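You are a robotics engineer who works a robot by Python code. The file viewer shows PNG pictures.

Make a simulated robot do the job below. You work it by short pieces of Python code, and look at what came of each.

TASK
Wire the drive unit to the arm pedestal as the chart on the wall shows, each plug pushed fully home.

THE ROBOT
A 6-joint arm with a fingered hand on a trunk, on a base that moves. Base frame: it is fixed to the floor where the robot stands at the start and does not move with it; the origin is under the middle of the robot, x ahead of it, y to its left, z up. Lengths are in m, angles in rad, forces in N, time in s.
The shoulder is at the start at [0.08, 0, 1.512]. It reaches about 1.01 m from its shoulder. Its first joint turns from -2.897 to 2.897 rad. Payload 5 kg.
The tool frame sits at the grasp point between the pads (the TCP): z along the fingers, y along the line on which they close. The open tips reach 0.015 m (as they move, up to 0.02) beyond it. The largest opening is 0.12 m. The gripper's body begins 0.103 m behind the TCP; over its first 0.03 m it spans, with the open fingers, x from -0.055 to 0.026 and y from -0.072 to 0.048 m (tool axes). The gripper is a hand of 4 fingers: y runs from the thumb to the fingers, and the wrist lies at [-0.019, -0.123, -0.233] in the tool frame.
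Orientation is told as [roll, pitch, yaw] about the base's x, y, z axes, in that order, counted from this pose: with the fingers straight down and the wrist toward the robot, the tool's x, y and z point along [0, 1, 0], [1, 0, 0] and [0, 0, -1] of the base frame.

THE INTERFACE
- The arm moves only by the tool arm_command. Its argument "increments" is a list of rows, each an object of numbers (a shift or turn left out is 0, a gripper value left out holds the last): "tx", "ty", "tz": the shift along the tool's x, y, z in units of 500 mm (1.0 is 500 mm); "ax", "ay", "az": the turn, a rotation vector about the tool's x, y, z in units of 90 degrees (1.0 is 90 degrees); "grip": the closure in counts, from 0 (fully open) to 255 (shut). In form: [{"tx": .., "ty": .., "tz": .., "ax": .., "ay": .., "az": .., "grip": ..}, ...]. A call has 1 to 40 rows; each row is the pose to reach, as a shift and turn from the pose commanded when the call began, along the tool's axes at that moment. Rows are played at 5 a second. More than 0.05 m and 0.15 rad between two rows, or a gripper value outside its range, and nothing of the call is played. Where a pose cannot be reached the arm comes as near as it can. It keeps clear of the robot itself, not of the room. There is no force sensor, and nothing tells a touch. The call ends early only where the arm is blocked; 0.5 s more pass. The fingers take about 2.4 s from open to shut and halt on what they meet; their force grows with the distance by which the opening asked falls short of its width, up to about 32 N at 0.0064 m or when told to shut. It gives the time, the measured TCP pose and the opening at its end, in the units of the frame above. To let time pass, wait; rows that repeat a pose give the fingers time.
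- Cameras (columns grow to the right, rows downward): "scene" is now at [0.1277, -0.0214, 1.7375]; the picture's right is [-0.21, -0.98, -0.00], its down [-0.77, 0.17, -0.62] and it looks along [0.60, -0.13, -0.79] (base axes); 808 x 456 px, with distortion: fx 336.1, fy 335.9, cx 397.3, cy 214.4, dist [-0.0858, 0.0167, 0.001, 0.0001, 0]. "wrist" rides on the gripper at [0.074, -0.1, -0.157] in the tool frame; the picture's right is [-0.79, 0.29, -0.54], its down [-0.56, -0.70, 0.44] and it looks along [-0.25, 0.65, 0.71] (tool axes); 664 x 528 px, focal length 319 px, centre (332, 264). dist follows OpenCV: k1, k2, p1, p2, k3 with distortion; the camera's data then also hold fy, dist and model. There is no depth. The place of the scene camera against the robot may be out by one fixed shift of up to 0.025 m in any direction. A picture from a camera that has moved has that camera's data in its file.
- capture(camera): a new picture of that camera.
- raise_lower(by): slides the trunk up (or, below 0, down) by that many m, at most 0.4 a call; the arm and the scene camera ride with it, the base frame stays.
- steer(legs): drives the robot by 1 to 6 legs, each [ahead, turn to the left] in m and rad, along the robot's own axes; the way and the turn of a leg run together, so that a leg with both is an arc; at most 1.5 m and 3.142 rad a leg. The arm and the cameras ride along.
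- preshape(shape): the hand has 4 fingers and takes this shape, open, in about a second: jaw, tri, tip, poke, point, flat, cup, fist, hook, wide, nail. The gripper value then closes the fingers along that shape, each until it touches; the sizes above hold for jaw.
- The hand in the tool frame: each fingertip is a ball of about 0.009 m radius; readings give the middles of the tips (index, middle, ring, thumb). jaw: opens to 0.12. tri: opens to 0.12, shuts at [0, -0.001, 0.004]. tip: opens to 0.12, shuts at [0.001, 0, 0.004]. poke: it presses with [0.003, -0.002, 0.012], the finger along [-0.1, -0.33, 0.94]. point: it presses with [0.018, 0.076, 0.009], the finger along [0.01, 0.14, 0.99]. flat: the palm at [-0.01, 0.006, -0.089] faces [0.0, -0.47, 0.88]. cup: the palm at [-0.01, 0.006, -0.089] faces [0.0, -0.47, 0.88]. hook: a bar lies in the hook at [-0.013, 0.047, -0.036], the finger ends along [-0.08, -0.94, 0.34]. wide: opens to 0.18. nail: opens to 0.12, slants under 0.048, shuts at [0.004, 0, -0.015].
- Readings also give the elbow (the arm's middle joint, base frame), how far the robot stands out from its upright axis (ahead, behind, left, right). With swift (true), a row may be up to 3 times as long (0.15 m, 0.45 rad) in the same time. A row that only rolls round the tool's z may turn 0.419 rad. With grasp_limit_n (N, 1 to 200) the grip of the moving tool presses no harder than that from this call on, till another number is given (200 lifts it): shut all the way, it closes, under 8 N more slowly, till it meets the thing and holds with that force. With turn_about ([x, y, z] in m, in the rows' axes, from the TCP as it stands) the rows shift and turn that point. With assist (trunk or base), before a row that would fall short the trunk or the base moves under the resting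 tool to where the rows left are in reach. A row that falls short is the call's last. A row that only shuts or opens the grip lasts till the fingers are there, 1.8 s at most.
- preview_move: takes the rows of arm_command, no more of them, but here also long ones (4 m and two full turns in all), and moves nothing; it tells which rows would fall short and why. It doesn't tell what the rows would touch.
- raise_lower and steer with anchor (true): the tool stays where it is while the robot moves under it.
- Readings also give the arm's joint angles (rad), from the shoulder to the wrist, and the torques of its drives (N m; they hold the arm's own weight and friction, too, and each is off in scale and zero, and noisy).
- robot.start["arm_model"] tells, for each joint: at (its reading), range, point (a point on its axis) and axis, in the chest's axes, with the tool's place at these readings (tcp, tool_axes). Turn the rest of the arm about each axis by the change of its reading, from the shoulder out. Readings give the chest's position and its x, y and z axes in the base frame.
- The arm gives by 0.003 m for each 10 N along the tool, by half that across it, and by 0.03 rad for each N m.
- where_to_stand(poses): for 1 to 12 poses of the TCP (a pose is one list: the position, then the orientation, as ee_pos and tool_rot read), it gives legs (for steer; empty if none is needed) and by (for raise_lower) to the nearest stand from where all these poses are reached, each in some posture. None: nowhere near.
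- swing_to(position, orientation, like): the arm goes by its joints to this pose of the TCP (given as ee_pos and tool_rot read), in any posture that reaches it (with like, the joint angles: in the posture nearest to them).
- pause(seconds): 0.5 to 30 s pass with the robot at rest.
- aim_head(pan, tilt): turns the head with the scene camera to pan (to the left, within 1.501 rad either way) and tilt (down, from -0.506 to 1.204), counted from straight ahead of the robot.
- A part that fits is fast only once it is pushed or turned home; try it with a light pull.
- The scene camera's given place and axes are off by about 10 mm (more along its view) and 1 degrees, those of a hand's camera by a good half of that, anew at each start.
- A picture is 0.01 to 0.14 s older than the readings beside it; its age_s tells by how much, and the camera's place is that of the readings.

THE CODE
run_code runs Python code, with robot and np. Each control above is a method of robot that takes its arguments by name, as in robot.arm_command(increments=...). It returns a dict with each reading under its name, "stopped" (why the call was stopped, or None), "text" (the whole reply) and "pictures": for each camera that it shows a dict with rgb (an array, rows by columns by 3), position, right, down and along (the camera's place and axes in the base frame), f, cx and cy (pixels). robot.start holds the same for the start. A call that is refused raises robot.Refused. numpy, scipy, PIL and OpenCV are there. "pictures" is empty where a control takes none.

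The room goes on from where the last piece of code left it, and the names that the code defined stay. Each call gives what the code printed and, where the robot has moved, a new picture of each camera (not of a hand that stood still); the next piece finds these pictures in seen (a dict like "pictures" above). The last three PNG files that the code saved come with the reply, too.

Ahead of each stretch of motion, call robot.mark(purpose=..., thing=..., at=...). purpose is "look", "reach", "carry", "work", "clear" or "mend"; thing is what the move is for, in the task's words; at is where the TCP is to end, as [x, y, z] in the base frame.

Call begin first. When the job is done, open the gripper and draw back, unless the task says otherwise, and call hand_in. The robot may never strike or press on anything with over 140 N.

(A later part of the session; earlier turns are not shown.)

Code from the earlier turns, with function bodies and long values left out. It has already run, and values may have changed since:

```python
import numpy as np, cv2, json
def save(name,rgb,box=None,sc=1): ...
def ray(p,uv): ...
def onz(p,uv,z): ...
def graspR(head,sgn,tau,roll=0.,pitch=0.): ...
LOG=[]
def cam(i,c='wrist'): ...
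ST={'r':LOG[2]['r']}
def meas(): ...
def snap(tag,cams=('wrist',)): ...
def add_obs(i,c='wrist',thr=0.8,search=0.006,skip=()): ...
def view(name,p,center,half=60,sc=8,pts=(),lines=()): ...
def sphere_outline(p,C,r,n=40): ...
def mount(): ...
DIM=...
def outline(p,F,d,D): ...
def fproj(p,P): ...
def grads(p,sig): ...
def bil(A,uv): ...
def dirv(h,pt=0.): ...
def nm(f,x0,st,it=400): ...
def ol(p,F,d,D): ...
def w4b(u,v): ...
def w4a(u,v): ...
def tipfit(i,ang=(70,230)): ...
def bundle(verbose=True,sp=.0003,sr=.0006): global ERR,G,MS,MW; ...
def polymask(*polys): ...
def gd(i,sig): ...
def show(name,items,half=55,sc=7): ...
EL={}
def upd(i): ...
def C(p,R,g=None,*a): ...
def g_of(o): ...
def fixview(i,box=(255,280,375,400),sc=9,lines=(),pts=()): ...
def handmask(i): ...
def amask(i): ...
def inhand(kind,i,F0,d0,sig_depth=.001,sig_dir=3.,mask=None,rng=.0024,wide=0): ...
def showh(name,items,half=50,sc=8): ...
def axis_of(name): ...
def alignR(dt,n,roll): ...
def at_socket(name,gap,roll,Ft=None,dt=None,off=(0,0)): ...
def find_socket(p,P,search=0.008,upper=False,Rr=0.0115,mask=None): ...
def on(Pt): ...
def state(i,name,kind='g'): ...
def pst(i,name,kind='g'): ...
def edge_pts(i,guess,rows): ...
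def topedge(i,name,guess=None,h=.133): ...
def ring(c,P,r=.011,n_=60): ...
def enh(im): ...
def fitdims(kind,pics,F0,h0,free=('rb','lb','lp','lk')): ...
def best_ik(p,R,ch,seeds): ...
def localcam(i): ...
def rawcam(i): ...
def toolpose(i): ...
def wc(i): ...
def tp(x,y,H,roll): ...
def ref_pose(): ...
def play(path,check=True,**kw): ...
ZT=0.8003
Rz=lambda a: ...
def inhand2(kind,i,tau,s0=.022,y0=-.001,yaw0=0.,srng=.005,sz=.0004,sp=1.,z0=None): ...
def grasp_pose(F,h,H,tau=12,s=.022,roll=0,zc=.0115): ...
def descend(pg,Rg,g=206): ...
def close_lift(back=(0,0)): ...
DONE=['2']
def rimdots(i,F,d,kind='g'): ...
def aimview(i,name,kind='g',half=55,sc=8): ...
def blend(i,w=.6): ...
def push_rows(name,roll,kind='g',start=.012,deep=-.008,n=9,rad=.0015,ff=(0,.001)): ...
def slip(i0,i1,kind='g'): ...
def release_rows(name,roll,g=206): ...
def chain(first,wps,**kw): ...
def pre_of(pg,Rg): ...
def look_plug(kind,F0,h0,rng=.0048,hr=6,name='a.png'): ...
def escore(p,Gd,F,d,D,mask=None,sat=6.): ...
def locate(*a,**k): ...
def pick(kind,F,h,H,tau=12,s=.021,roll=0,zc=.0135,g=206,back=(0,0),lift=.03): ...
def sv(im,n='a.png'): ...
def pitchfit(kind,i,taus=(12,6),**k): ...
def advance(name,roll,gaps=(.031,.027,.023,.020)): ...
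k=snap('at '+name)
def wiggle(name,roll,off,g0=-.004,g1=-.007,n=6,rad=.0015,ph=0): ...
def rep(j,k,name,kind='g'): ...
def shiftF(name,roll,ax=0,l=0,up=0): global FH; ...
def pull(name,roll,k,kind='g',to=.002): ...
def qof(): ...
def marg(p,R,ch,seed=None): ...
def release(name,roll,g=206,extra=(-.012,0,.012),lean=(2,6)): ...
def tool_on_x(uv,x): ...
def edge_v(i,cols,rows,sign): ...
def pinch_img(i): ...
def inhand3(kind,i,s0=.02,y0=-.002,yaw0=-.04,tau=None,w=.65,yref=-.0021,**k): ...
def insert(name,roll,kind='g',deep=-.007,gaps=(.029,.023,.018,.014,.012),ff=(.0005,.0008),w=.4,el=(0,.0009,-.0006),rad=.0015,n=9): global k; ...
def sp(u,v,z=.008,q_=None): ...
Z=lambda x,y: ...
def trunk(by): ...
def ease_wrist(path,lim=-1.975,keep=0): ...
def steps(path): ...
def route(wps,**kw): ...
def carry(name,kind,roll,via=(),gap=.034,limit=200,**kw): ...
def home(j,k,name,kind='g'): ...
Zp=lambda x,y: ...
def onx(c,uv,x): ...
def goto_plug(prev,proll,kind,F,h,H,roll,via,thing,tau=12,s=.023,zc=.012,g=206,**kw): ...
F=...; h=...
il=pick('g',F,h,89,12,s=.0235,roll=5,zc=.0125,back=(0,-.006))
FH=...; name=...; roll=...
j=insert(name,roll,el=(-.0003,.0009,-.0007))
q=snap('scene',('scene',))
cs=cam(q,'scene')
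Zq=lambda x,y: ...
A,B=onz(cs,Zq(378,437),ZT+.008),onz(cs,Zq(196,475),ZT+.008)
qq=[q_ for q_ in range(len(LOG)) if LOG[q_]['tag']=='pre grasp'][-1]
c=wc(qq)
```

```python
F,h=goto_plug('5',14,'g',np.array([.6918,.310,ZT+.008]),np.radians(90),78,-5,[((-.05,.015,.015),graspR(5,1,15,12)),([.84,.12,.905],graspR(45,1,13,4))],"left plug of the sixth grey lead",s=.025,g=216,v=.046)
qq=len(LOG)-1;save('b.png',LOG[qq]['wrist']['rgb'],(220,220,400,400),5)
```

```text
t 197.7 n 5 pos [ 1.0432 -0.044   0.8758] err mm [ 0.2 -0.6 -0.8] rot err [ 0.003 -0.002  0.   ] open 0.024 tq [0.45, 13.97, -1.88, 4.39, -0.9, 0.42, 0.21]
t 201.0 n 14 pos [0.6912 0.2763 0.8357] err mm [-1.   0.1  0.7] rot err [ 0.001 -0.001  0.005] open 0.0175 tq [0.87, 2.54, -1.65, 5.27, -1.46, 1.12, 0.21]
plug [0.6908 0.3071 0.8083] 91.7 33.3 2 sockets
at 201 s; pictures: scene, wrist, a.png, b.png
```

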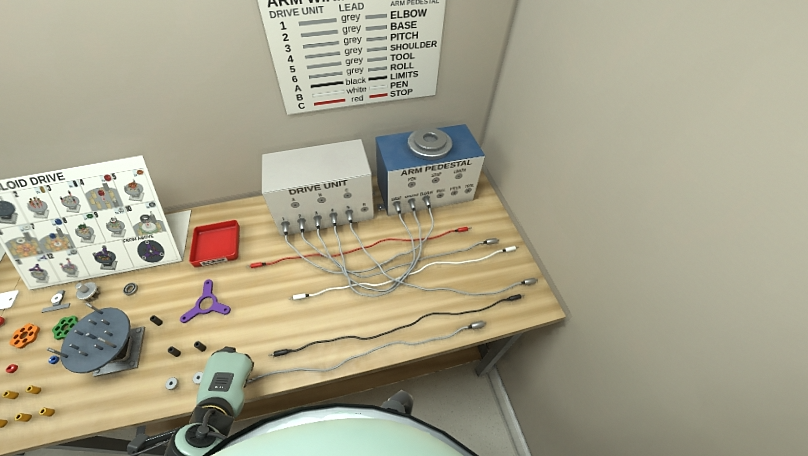

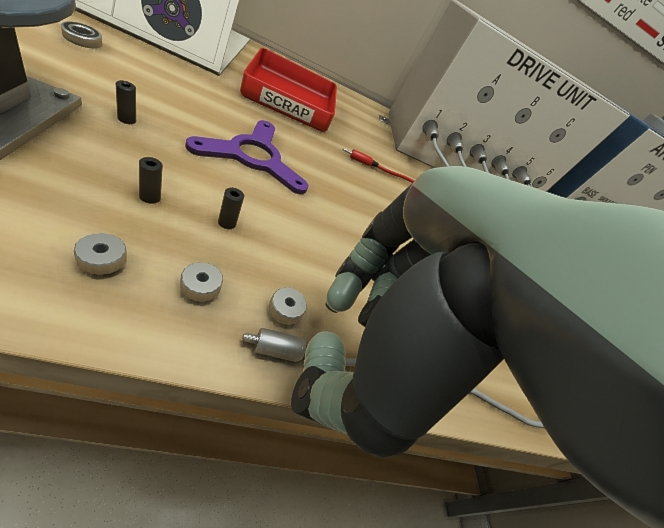

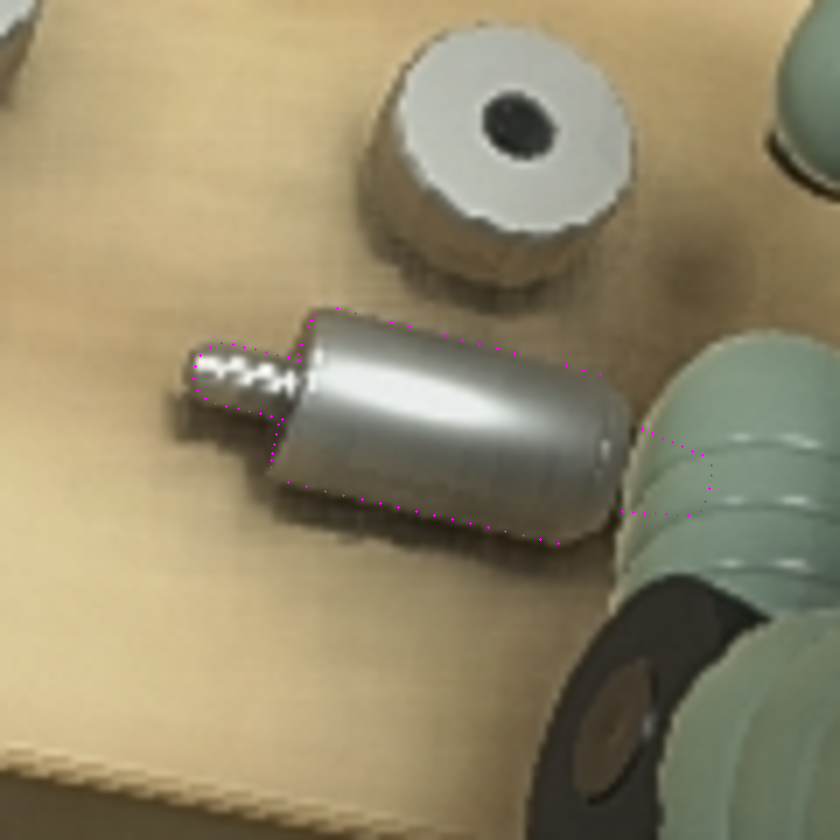

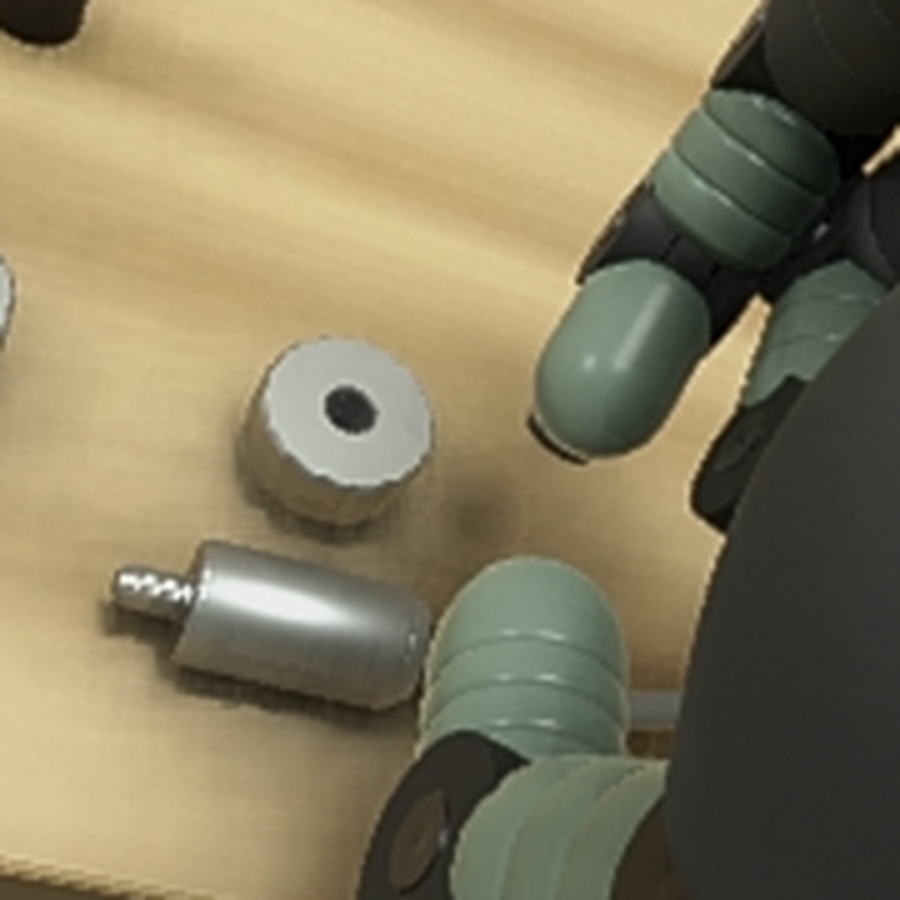

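```python
c=wc(qq);o1,d1=ray(c,np.array([220+349/5-.4,220+410/5-.4]));o2,d2=ray(cs,Zq(284,336))
t=np.linalg.lstsq(np.array([d1,-d2]).T,o2-o1,rcond=None)[0];print(o1+t[0]*d1,o2+t[1]*d2)
th=np.linspace(0,2*np.pi,40);ims=[]
for z in (.011,.014):
    N=o1+d1*(ZT+z-o1[2])/d1[2];print(z,N)
    ims.append(view(None,c,(288,306),30,12,lines=[fproj(c,N+.012*np.c_[np.cos(th),np.sin(th),0*th]),fproj(c,N-[0,0,z]+.012*np.c_[np.cos(th),np.sin(th),0*th])]))
sv(np.hstack(ims))
print(np.array(LOG[qq]['r']['fingertips'])[[0,3]])
for H_,rl,s_ in ((78,-5,.025),(76,-6,.025),(78,-8,.025)):
    pg,Rg=grasp_pose(F,h,H_,12,s_,rl,.0125);out=[]
    for b in ([.004,.018,-.015],[.005,.026,-.021],[.007,.033,-.027]):
        P=pg+Rg@np.array(b);r_=np.linalg.norm((P-N)[:2])-.012;dz=P[2]-N[2];out.append(round(float(np.hypot(max(r_,0),max(dz,0))*1e3),1))
    print(H_,rl,s_,out)
```

```text
[0.7209 0.2932 0.8162] [0.722  0.2939 0.8168]
0.011 [0.7245 0.2922 0.8113]
0.014 [0.7223 0.2928 0.8143]
[[ 0.0035  0.0182 -0.0135]
 [ 0.0026 -0.0184 -0.0165]]
78 -5 0.025 [6.6, 7.5, 13.6]
76 -6 0.025 [7.2, 8.4, 14.5]
78 -8 0.025 [6.7, 8.6, 15.1]
at 201 s; pictures: a.png
```

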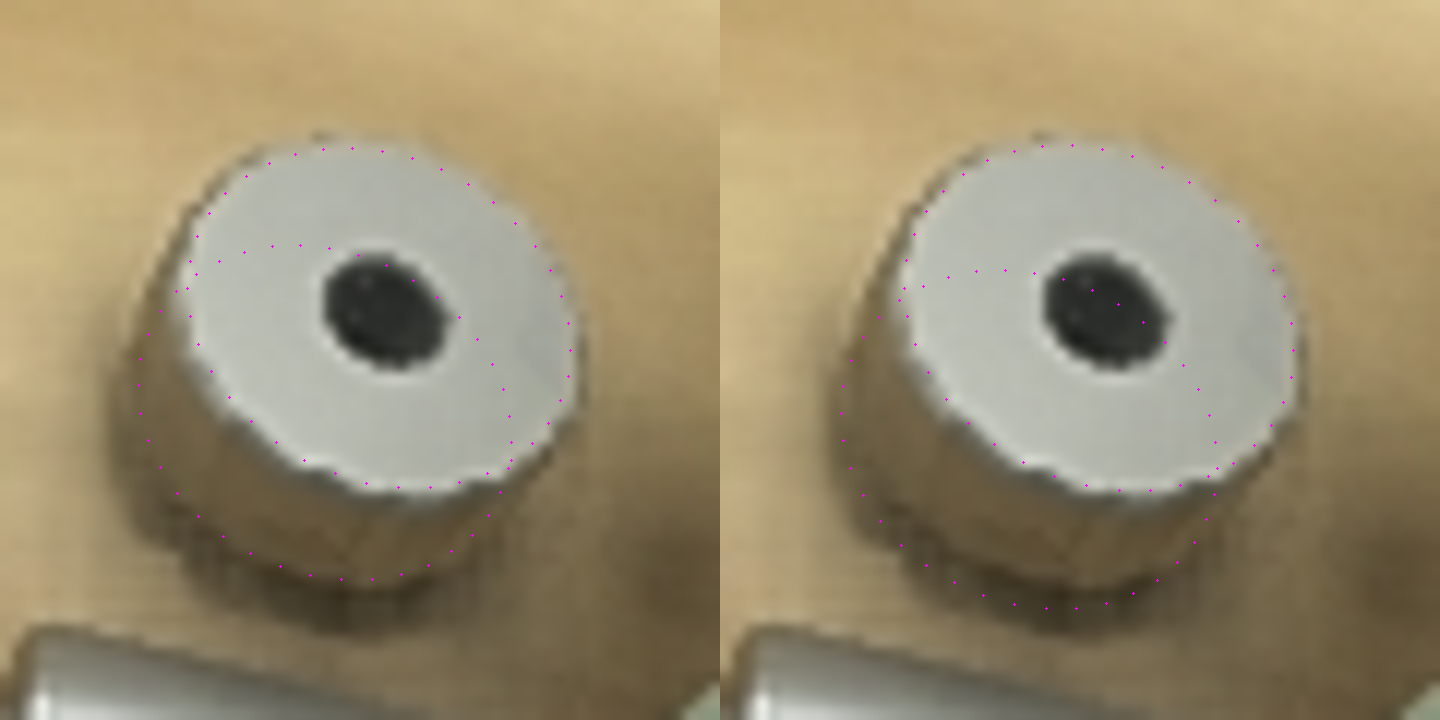

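```python
il=pick('g',F+[-.001,0,0],h,76,12,s=.0255,roll=-6,zc=.0125,g=218,back=(0,-.008))
FH,dH=inhand2('g',il,11,s0=.023);print(rimdots(il,FH,dH),pinch_img(il))
p,R=toolpose(il);show('a.png',[(il,'g',p+R@FH,R@dH)],50,8)
```

```text
t 202.6 n 6 pos [0.6939 0.2844 0.7955] err mm [-0.3  0.3  2.1] rot err [0.007 0.005 0.004] open 0.0177 tq [0.57, 2.05, -1.79, 4.67, -1.2, 0.22, 0.14]
down off [ 0.7  3.7 -1.6]
t 204.4 n 5 pos [0.6937 0.2772 0.8225] err mm [-0.5  1.1 -0.9] rot err [0.007 0.005 0.004] open 0.008 tq [0.26, 3.45, -1.93, 5.35, -1.59, 0.89, 0.33]
in hand: s 24.7 y -2.2 yaw -0.9 dz 0.2 dpitch -0.3 score 32.3
(np.float64(-2.0), -0.067) (325.8630676269531, 278.20355224609375)
at 204 s; pictures: scene, wrist, a.png
```

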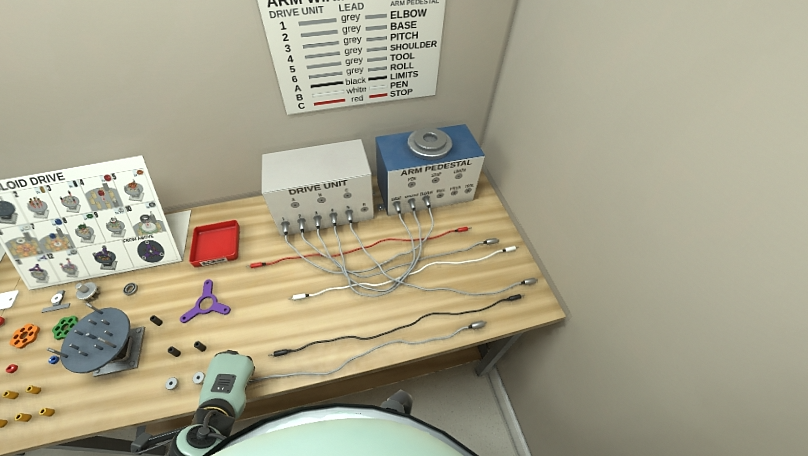

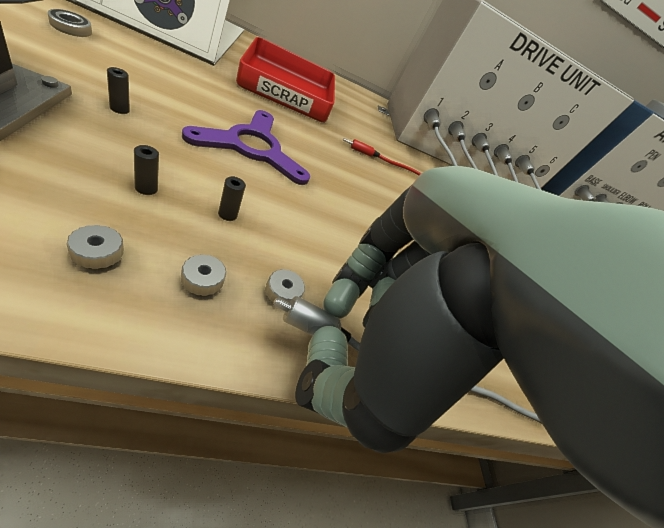

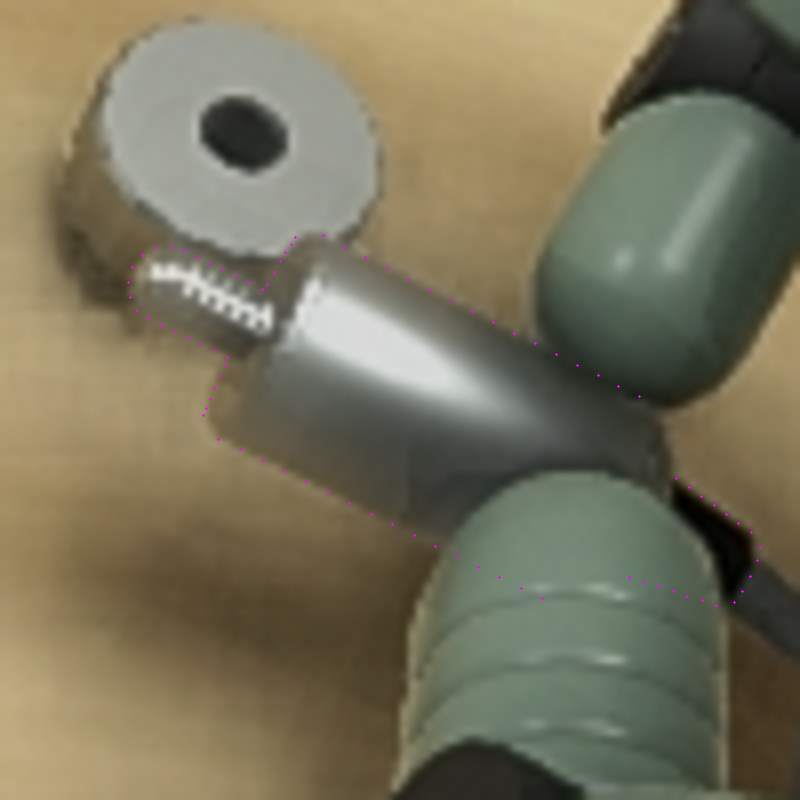

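```python
FH,dH=inhand2('g',il,6,s0=.024,yaw0=-.05)
name,roll='6',14
EL['p']=np.array([0,.0008,-.0005])
pe,Re=at_socket(name,.034,roll);print(pe)
i=carry(name,'g',roll,via=[([.73,.245,.868],graspR(64,1,12,-1)),([.89,.08,.895],graspR(30,1,13,9)),(pe+[-.035,0.012,.018],graspR(2,1,9,14))])
FH,dH=inhand3('g',i,s0=.0245,y0=-.002);pst(i,name);sv(aimview(i,name))
```

```text
in hand: s 24.6 y -2.2 yaw -4.1 dz 0.1 dpitch -0.2 score 33.6
[ 1.0231 -0.0857  0.8455]
t 208.1 n 16 pos [ 1.0219 -0.0857  0.8455] err mm [-1.2  0.8 -0.5] rot err [0.004 0.001 0.001] open 0.0053 tq [0.71, 14.41, -2.15, 4.66, -1.01, 0.23, 0.23]
{}
local [0. 0. 0. 0. 0. 0.] [0.0048, 0.0119, -0.0138] [0.0035, -0.0145, -0.0158]
in hand: s 24.6 y -1.9 yaw 5.3 dz 0.0 dpitch 0.4 score 28.3
in hand: s 25.7 y -1.7 yaw -0.0 dz 0.0 dpitch -0.2 score 27.7
rim [np.float64(-1.6), np.float64(-1.4)] -> tau -24.0
in hand: s 25.8 y -1.6 yaw -2.4 dz -0.0 dpitch 0.1 score 28.1
pinch y -2.7 plug y -1.6 opening 5.3 -> shift [ 0.3 -0.7 -1.2]
{'gap': 33.3, 'left': -2.1, 'up': 2.7, 'yaw': -2.7, 'pitch': 3.4} chest [0.34, 0.0011, 1.361]
at 208 s; pictures: scene, wrist, a.png
```

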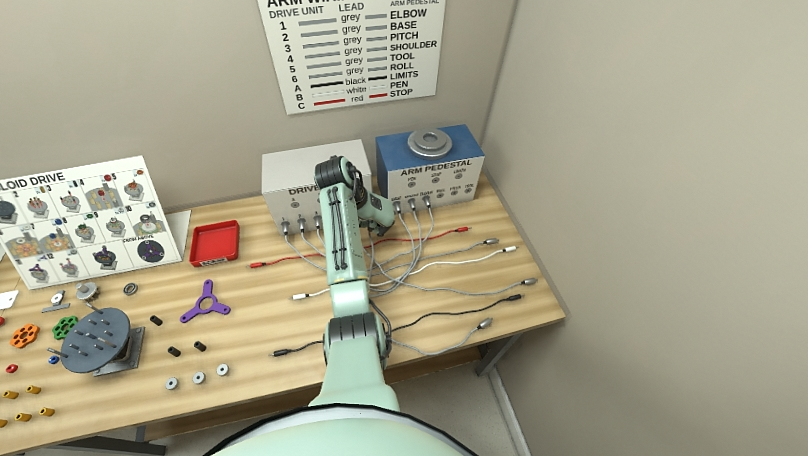

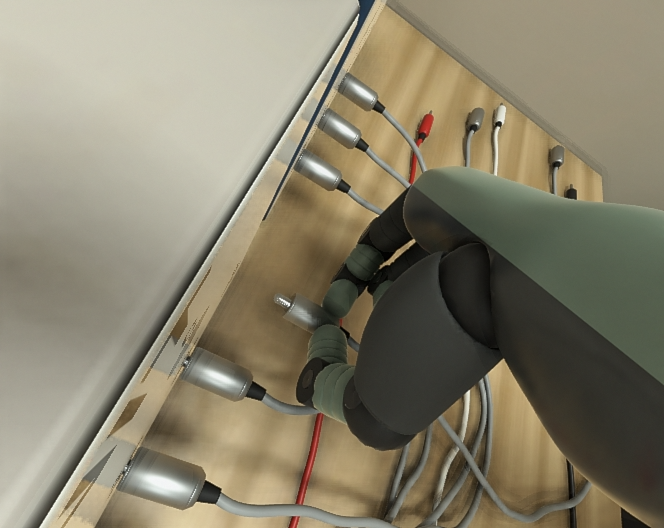

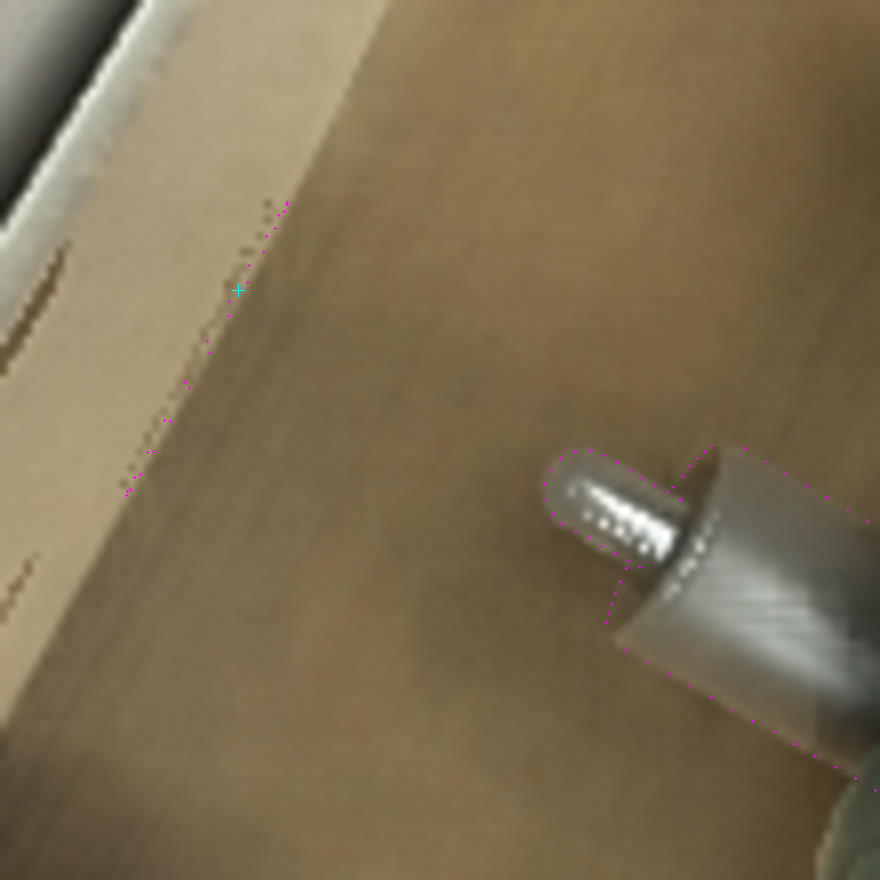

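```python
fits={}
for t in (4,0,-4,-8):
    fits[t]=inhand2('g',i,t,s0=.0257,y0=-.0017,yaw0=-.04-(2-t)*.01,srng=.0016);print(t,rimdots(i,*fits[t]))
p,R=toolpose(i);c=wc(i);ims=[]
def circ(Fw,dw,r,n=36):
    a=np.cross(dw,[0,0,1.]);a/=np.linalg.norm(a);b=np.cross(dw,a);th=np.linspace(0,2*np.pi,n);return Fw+r*(np.outer(np.cos(th),a)+np.outer(np.sin(th),b))
for t in (4,0,-4,-8):
    Fw,dw=p+R@fits[t][0],R@fits[t][1];ims.append(view(None,c,fproj(c,(Fw-.004*dw)[None])[0],28,11,lines=[ol(c,Fw,dw,DIM['g']),fproj(c,circ(Fw,dw,.008))]))
sv(np.vstack([np.hstack(ims[:2]),np.hstack(ims[2:])]))
```

```text
in hand: s 25.7 y -1.6 yaw -1.2 dz 0.0 dpitch -0.1 score 28.0
4 (np.float64(-1.0), -0.168)
in hand: s 25.7 y -1.6 yaw -3.5 dz -0.1 dpitch 0.3 score 27.7
0 (np.float64(-0.0), -0.242)
in hand: s 25.9 y -1.6 yaw -6.0 dz -0.1 dpitch 0.4 score 26.2
-4 (np.float64(1.1), -0.322)
in hand: s 26.4 y -1.5 yaw -8.6 dz -0.0 dpitch 0.3 score 25.3
-8 (np.float64(2.1), -0.401)
at 208 s; pictures: a.png
```

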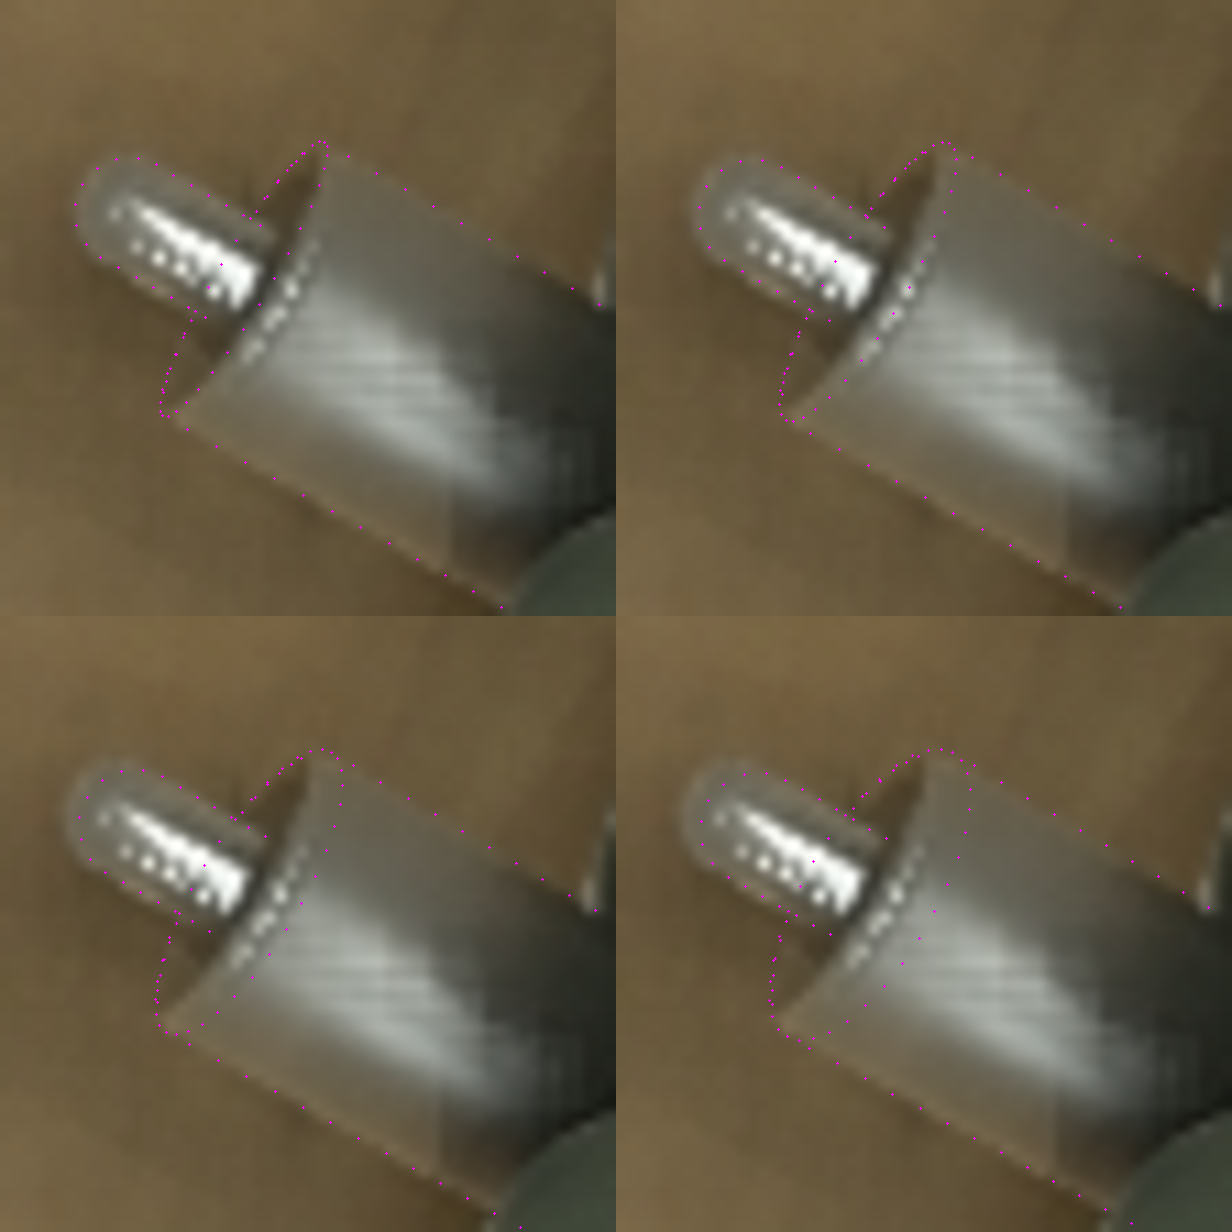

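```python
FH,dH=inhand3('g',i,s0=.0257,y0=-.0017,tau=3,w=.5)
j=insert(name,roll,el=(-.0005,.0009,-.0005),deep=-.0065)
if home(j,k,name): j2=pull(name,roll,k,to=.003)
q=snap('scene',('scene',));save('a.png',LOG[q]['scene']['rgb'],(380,220,570,380),6)
```

```text
in hand: s 25.8 y -1.6 yaw -1.8 dz -0.0 dpitch -0.0 score 28.1
pinch y -2.7 plug y -1.6 opening 5.3 -> shift [ 0.2 -0.6 -0.9]
t 209.5 n 5 pos [ 1.0438 -0.0852  0.845 ] err mm [-0.1  0.9 -0.4] rot err [ 0.005 -0.002 -0.003] open 0.0055 tq [0.47, 16.08, -1.52, 4.97, -1.15, 0.07, 0.36]
{'gap': 12.1, 'left': 0.2, 'up': 0.8, 'yaw': -0.3, 'pitch': 0.2} chest [0.3397, 0.0011, 1.361]
t 212.0 n 12 pos [ 1.0581 -0.0844  0.8441] err mm [-4.3  1.  -1.8] rot err [ 0.005 -0.001 -0.001] open 0.0047 tq [-1.5, 21.13, -1.67, 6.44, -0.01, 4.64, 0.62]
{'gap': -2.6, 'left': 0.2, 'up': 0.0, 'yaw': -0.2, 'pitch': -0.1} tips moved [[0.6, -0.2, -1.3], [-1.1, 0.6, -0.7]] dJ6 4.57
unloaded hand gap -1.0 force 18
t 213.1 n 3 pos [ 1.0552 -0.0844  0.8456] err mm [2.3 1.7 0.5] rot err [ 0.003 -0.002  0.004] open 0.0051 tq [0.97, 14.68, -2.08, 4.01, -1.36, -2.23, 0.13]
{'gap': 0.7, 'left': 1.1, 'up': 1.1, 'yaw': 0.1, 'pitch': -0.1} tips moved [[0.4, -1.2, -1.8], [1.3, 0.1, 0.2]] dJ6 -2.3
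at 213 s; pictures: scene, wrist, a.png
```

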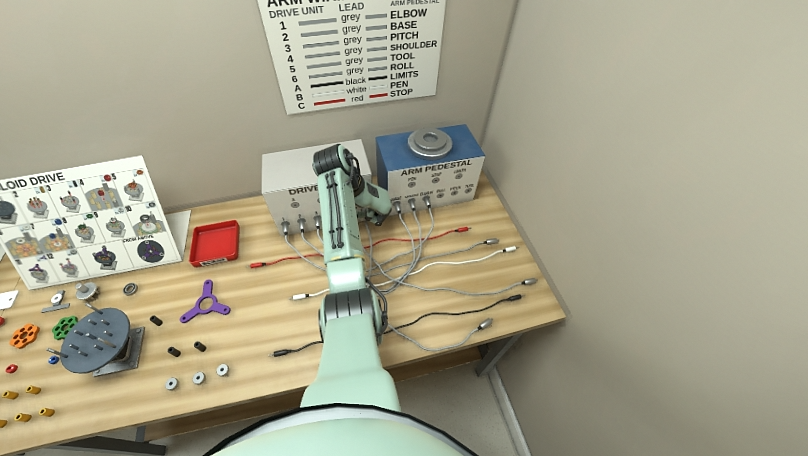

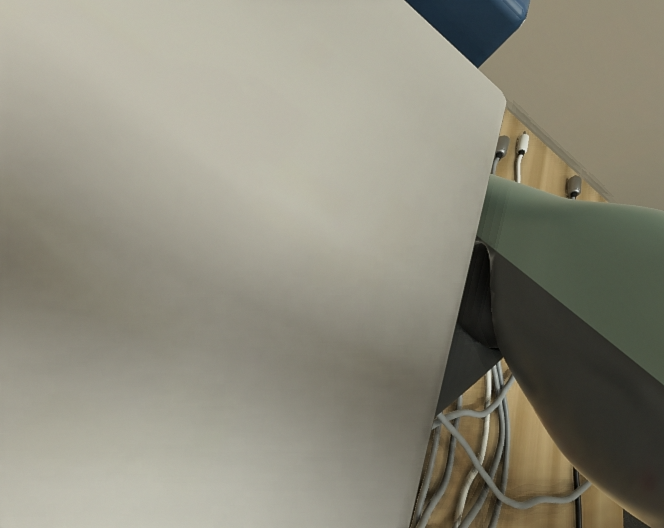

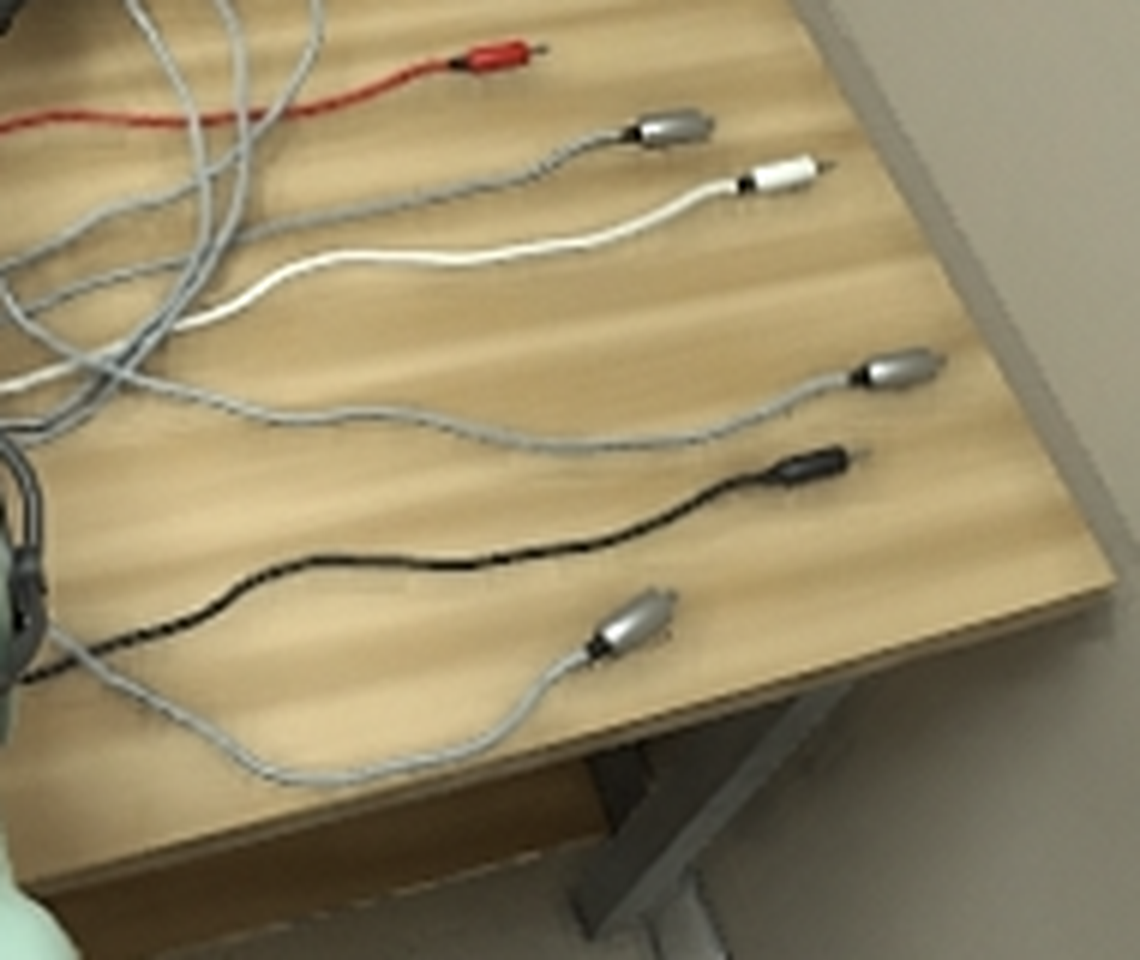

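```python
DONE.append('6')
Z=lambda x,y:(380+x/6-.42,220+y/6-.42)
PP={}
for nm_,a,b in (('g6R',(589,655),(679,594)),('g5R',(851,378),(946,361)),('g3R',(623,135),(717,121)),('kR',(762,476),(872,453)),('wR',(736,186),(835,165)),('rR',(448,66),(548,48))):
    A,B=sp(*Z(*a),q_=q),sp(*Z(*b),q_=q);hh=np.arctan2(*(B-A)[1::-1]);PP[nm_]=(A+(.040)*dirv(hh),hh);print(nm_,A.round(4),B.round(4),np.degrees(hh).round(1),np.linalg.norm(B-A).round(4))
ch=np.array(ST['r']['chest position'])
for H_ in (-62,-55,-50,-45):
    for rl,ta in ((5,12),(8,14)):
        pg_,Rg_=grasp_pose(*PP['g6R'],H_,ta,.022,rl,.0125);s_=''
        for dz in (0,.02,.04):
            q_,e=marg(pg_+[0,0,dz],Rg_,ch,[.6,.6,0,1.5,0,-1.8,2.5]);s_+=' w %.2f e %.0f'%(q_[5],e*1e3)
        print(H_,rl,ta,s_)
```

```text
g6R [ 0.6963 -0.2919  0.8083] [ 0.7116 -0.3374  0.8083] -71.5 0.0481
g5R [ 0.7858 -0.4513  0.8083] [ 0.7834 -0.4974  0.8083] -92.9 0.0462
g3R [ 0.9298 -0.4006  0.8083] [ 0.9273 -0.4485  0.8083] -93.0 0.048
kR [ 0.752  -0.3928  0.8083] [ 0.7505 -0.4444  0.8083] -91.6 0.0516
wR [ 0.8908 -0.4422  0.8083] [ 0.891  -0.4941  0.8083] -89.7 0.0518
rR [ 0.9868 -0.3317  0.8083] [ 0.9864 -0.3838  0.8083] -90.4 0.0521
-62 5 12  w -1.98 e 0 w -2.01 e 4 w -2.01 e 16
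-62 8 14  w -1.94 e 0 w -1.99 e 0 w -2.01 e 7
-55 5 12  w -1.91 e 0 w -1.96 e 0 w -2.01 e 0
-55 8 14  w -1.88 e 0 w -1.93 e 0 w -1.98 e 0
-50 5 12  w -1.86 e 0 w -1.91 e 0 w -1.96 e 0
-50 8 14  w -1.83 e 0 w -1.88 e 0 w -1.93 e 0
-45 5 12  w -1.81 e 0 w -1.86 e 0 w -1.91 e 0
-45 8 14  w -1.78 e 0 w -1.83 e 0 w -1.88 e 0
at 213 s; pictures: none, as the robot has not moved
```

```python
F,h=goto_plug('6',14,'g',*PP['g6R'],-56,6,[((-.05,-.012,.008),graspR(-3,1,12,12)),([.84,-.2,.885],graspR(-28,1,14,8))],"right plug of the lead in socket 6",tau=13,v=.046)
```

```text
lean [0. 0. 1. 1. 2. 3. 5. 6. 5. 3. 2.]
t 215.4 n 5 pos [ 1.0411 -0.0864  0.8778] err mm [0.2 1.7 0.7] rot err [-0.006 -0.002  0.003] open 0.0232 tq [0.5, 15.8, -2.13, 4.54, -0.86, 0.63, 0.32]
t 217.9 n 11 pos [ 0.6999 -0.3005  0.8381] err mm [1.3 1.  3.3] rot err [ 0.003 -0.001  0.002] open 0.0232 tq [0.21, 6.29, -1.56, 4.94, -1.27, 0.12, 0.23]
plug [ 0.7091 -0.3286  0.8083] -71.2 19.0 0 sockets
at 218 s; pictures: scene, wrist, a.png
```

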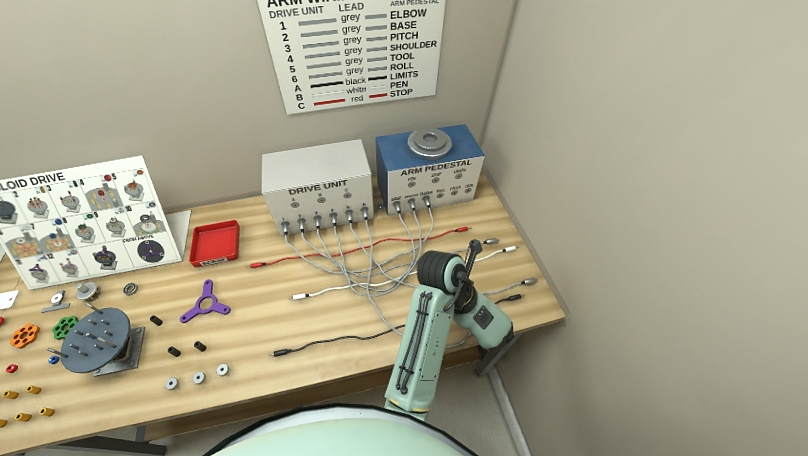

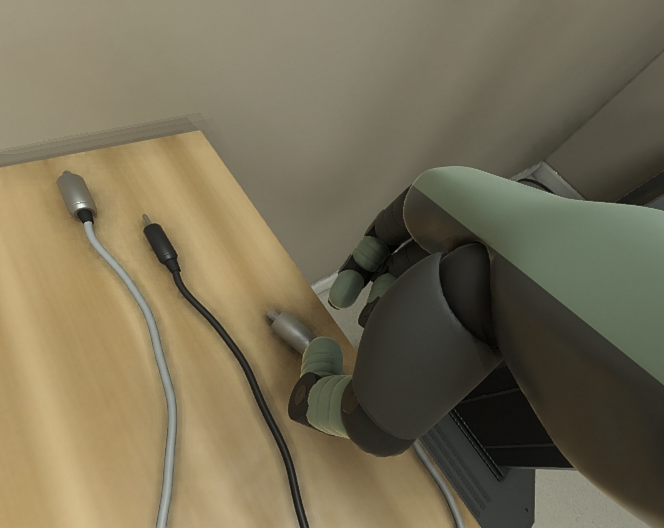

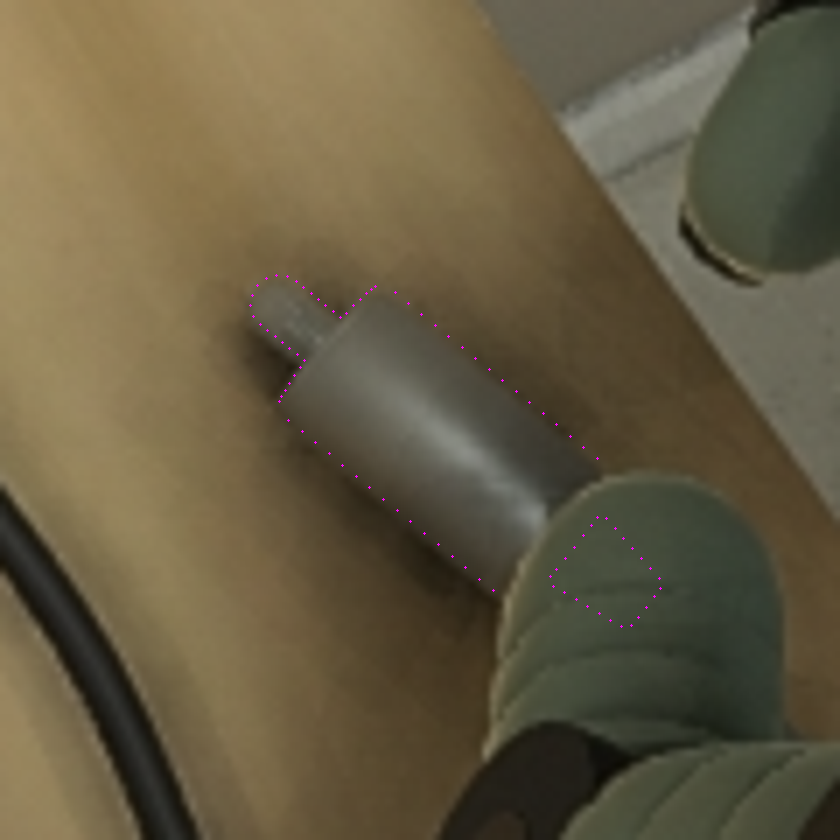

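```python
EL['p']=EL['p']*[.6,1,.6]
il=pick('g',F,h,-57,13,s=.0225,roll=6,zc=.0125,back=(.003,.003),lift=.027)
FH,dH=inhand2('g',il,12)
if ST['r']['opening']>.004 and .017<np.linalg.norm(FH-[.004,-.002,-.0094])<.026:
    name,roll='ROLL',20
    EL['p']=np.array([0,.0006,-.0005])
    pe,Re=at_socket(name,.034,roll);print(pe)
    i=carry(name,'g',roll,via=[([.74,-.305,.858],graspR(-40,1,15,9)),([.89,-.315,.878],graspR(-12,1,13,16)),(pe+[-.035,-.002,.014],graspR(0,1,12,20))])
    FH,dH=inhand3('g',i,s0=.0215,y0=-.002);pst(i,name);sv(aimview(i,name))
```

```text
t 219.4 n 6 pos [ 0.7027 -0.3077  0.7948] err mm [-0.2  0.8  0.4] rot err [ 0. -0.  0.] open 0.0233 tq [0.65, 6.3, -2.02, 4.41, -1.09, 0.06, 0.22]
down off [-1.4 -1.  -1.2]
t 221.4 n 5 pos [ 0.7069 -0.3032  0.821 ] err mm [ 1.   2.3 -0.4] rot err [ 0.001 -0.001  0.   ] open 0.0077 tq [0.69, 7.88, -2.0, 4.87, -1.31, -0.14, 0.21]
in hand: s 20.5 y -3.4 yaw 0.8 dz 0.1 dpitch 0.1 score 30.9
[ 1.0329 -0.3159  0.8447]
t 224.3 n 13 pos [ 1.0335 -0.3172  0.8456] err mm [ 0.6 -0.7  0.4] rot err [ 0.002  0.001 -0.001] open 0.004 tq [0.25, 16.57, -1.92, 5.23, -0.53, 0.87, 0.35]
{'STOP': 0.87, 'LIMITS': 0.88}
local [ 0.2895  1.0461  0.5554 -0.0573  0.0115 -0.2469] [0.0051, 0.0108, -0.014] [0.0035, -0.0153, -0.0154]
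in hand: s 21.4 y -2.7 yaw 1.1 dz 0.1 dpitch -0.1 score 33.1
in hand: s 21.1 y -2.8 yaw -2.1 dz -0.0 dpitch 0.3 score 32.5
rim [np.float64(-0.6), np.float64(0.8)] -> tau 11.1
in hand: s 21.3 y -2.7 yaw 0.7 dz 0.0 dpitch -0.0 score 33.1
pinch y -2.5 plug y -2.7 opening 4.0 -> shift [-0.1  0.1  0.2]
{'gap': 34.2, 'left': -0.8, 'up': 0.5, 'yaw': -0.3, 'pitch': 1.0} chest [0.3403, -0.0003, 1.3614]
at 224 s; pictures: scene, wrist, a.png
```

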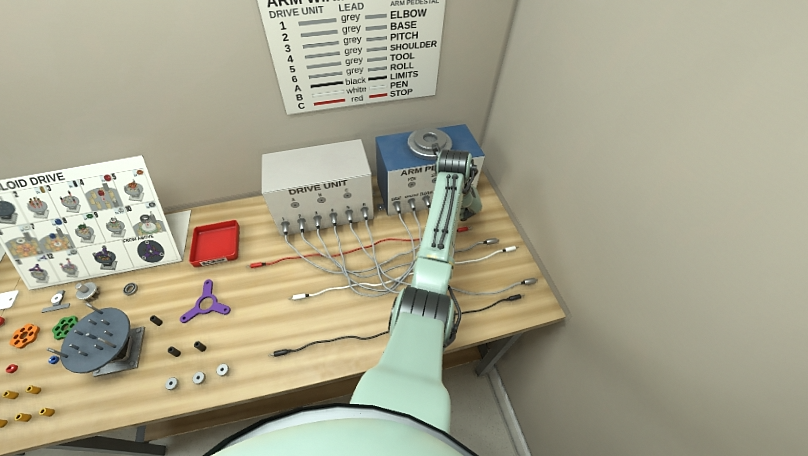

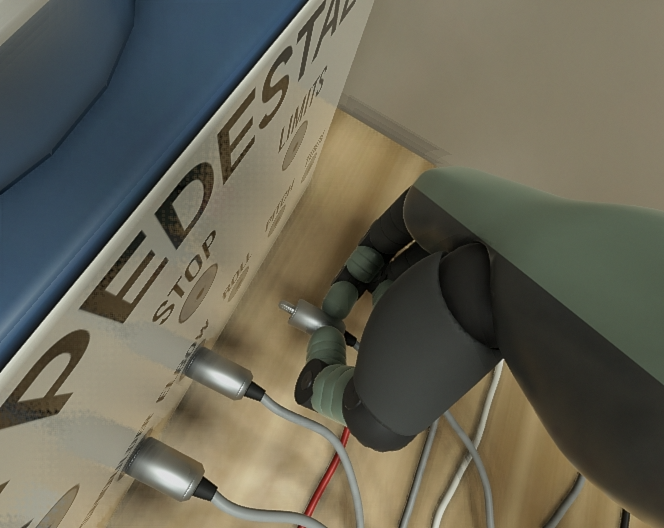

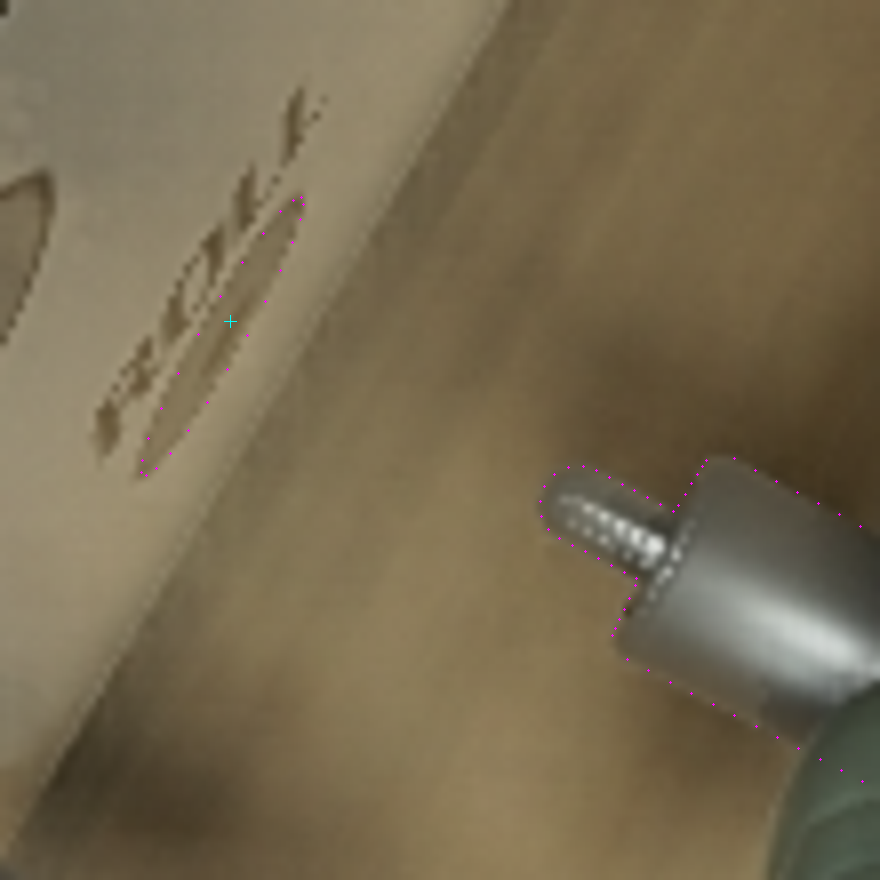

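```python
j=insert(name,roll,el=(-.0003,.0006,-.0004))
if home(j,k,name): j2=pull(name,roll,k,to=.003)
```

```text
t 225.6 n 5 pos [ 1.0539 -0.3145  0.8448] err mm [-0.6  0.9 -0.7] rot err [ 0.006 -0.     0.001] open 0.004 tq [0.31, 17.59, -1.74, 5.41, -0.49, 0.91, 0.24]
{'gap': 12.0, 'left': 0.0, 'up': 0.5, 'yaw': 0.2, 'pitch': -0.0} chest [0.3402, -0.0003, 1.3614]
t 228.1 n 12 pos [ 1.0671 -0.3173  0.8446] err mm [-6.4 -2.8 -1.4] rot err [ 0.005  0.002 -0.001] open 0.0037 tq [-3.44, 21.93, -1.59, 7.07, 1.35, 3.91, 0.53]
{'gap': -1.4, 'left': -2.9, 'up': -0.9, 'yaw': -0.0, 'pitch': -0.2} tips moved [[0.0, 0.0, 0.0], [-2.6, 0.4, -0.7]] dJ6 3.0
unloaded hand gap -0.3 force 12
t 229.0 n 3 pos [ 1.0665 -0.3151  0.8456] err mm [3.  0.1 0.4] rot err [ 0.003 -0.002  0.004] open 0.0036 tq [0.88, 16.89, -1.84, 4.24, -0.73, -0.98, 0.02]
{'gap': -0.1, 'left': -0.5, 'up': 0.4, 'yaw': 0.3, 'pitch': 0.2} tips moved [[-0.2, -0.5, 0.4], [0.0, 0.5, -0.4]] dJ6 -1.89
at 229 s; pictures: scene, wrist
```

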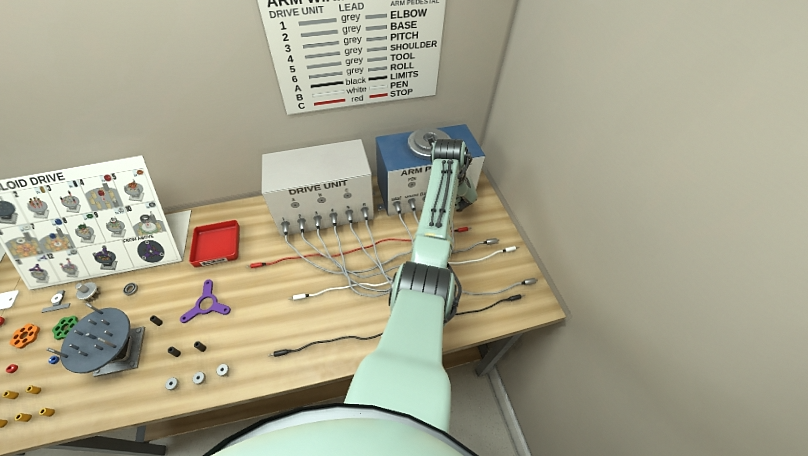

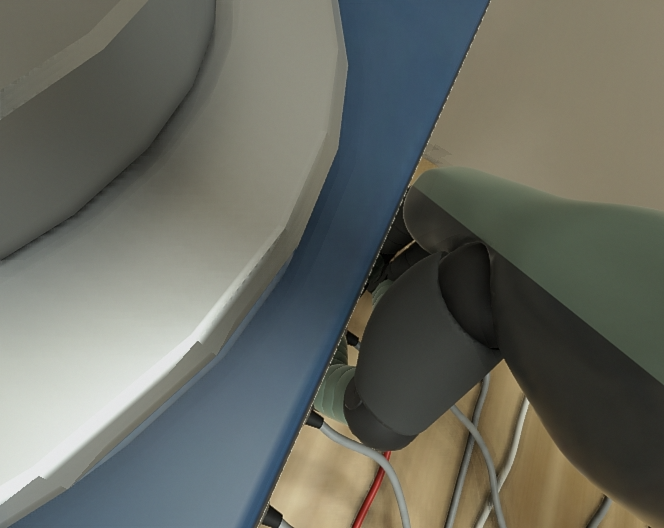

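```python
DONE.append('ROLL')
F,h=goto_plug('ROLL',20,'g',*PP['g3R'],-78,10,[((-.04,-.012,.008),graspR(-6,1,15,17)),([.95,-.375,.875],graspR(-48,1,13,12))],"right plug of the lead in socket 3")
```

```text
t 231.2 n 5 pos [ 1.0475 -0.3193  0.8786] err mm [-2.5 -0.7  1.2] rot err [-0.003  0.    -0.001] open 0.0243 tq [0.73, 17.87, -1.76, 4.99, -0.34, 0.94, 0.14]
t 234.1 n 12 pos [ 0.9307 -0.4094  0.8361] err mm [0.9 0.4 1.1] rot err [ 0.    -0.001  0.001] open 0.0243 tq [0.36, 18.31, -2.32, 4.21, -1.01, -0.88, 0.24]
plug [ 0.9287 -0.4405  0.8083] -92.4 24.9 0 sockets
at 234 s; pictures: scene, wrist, a.png
```

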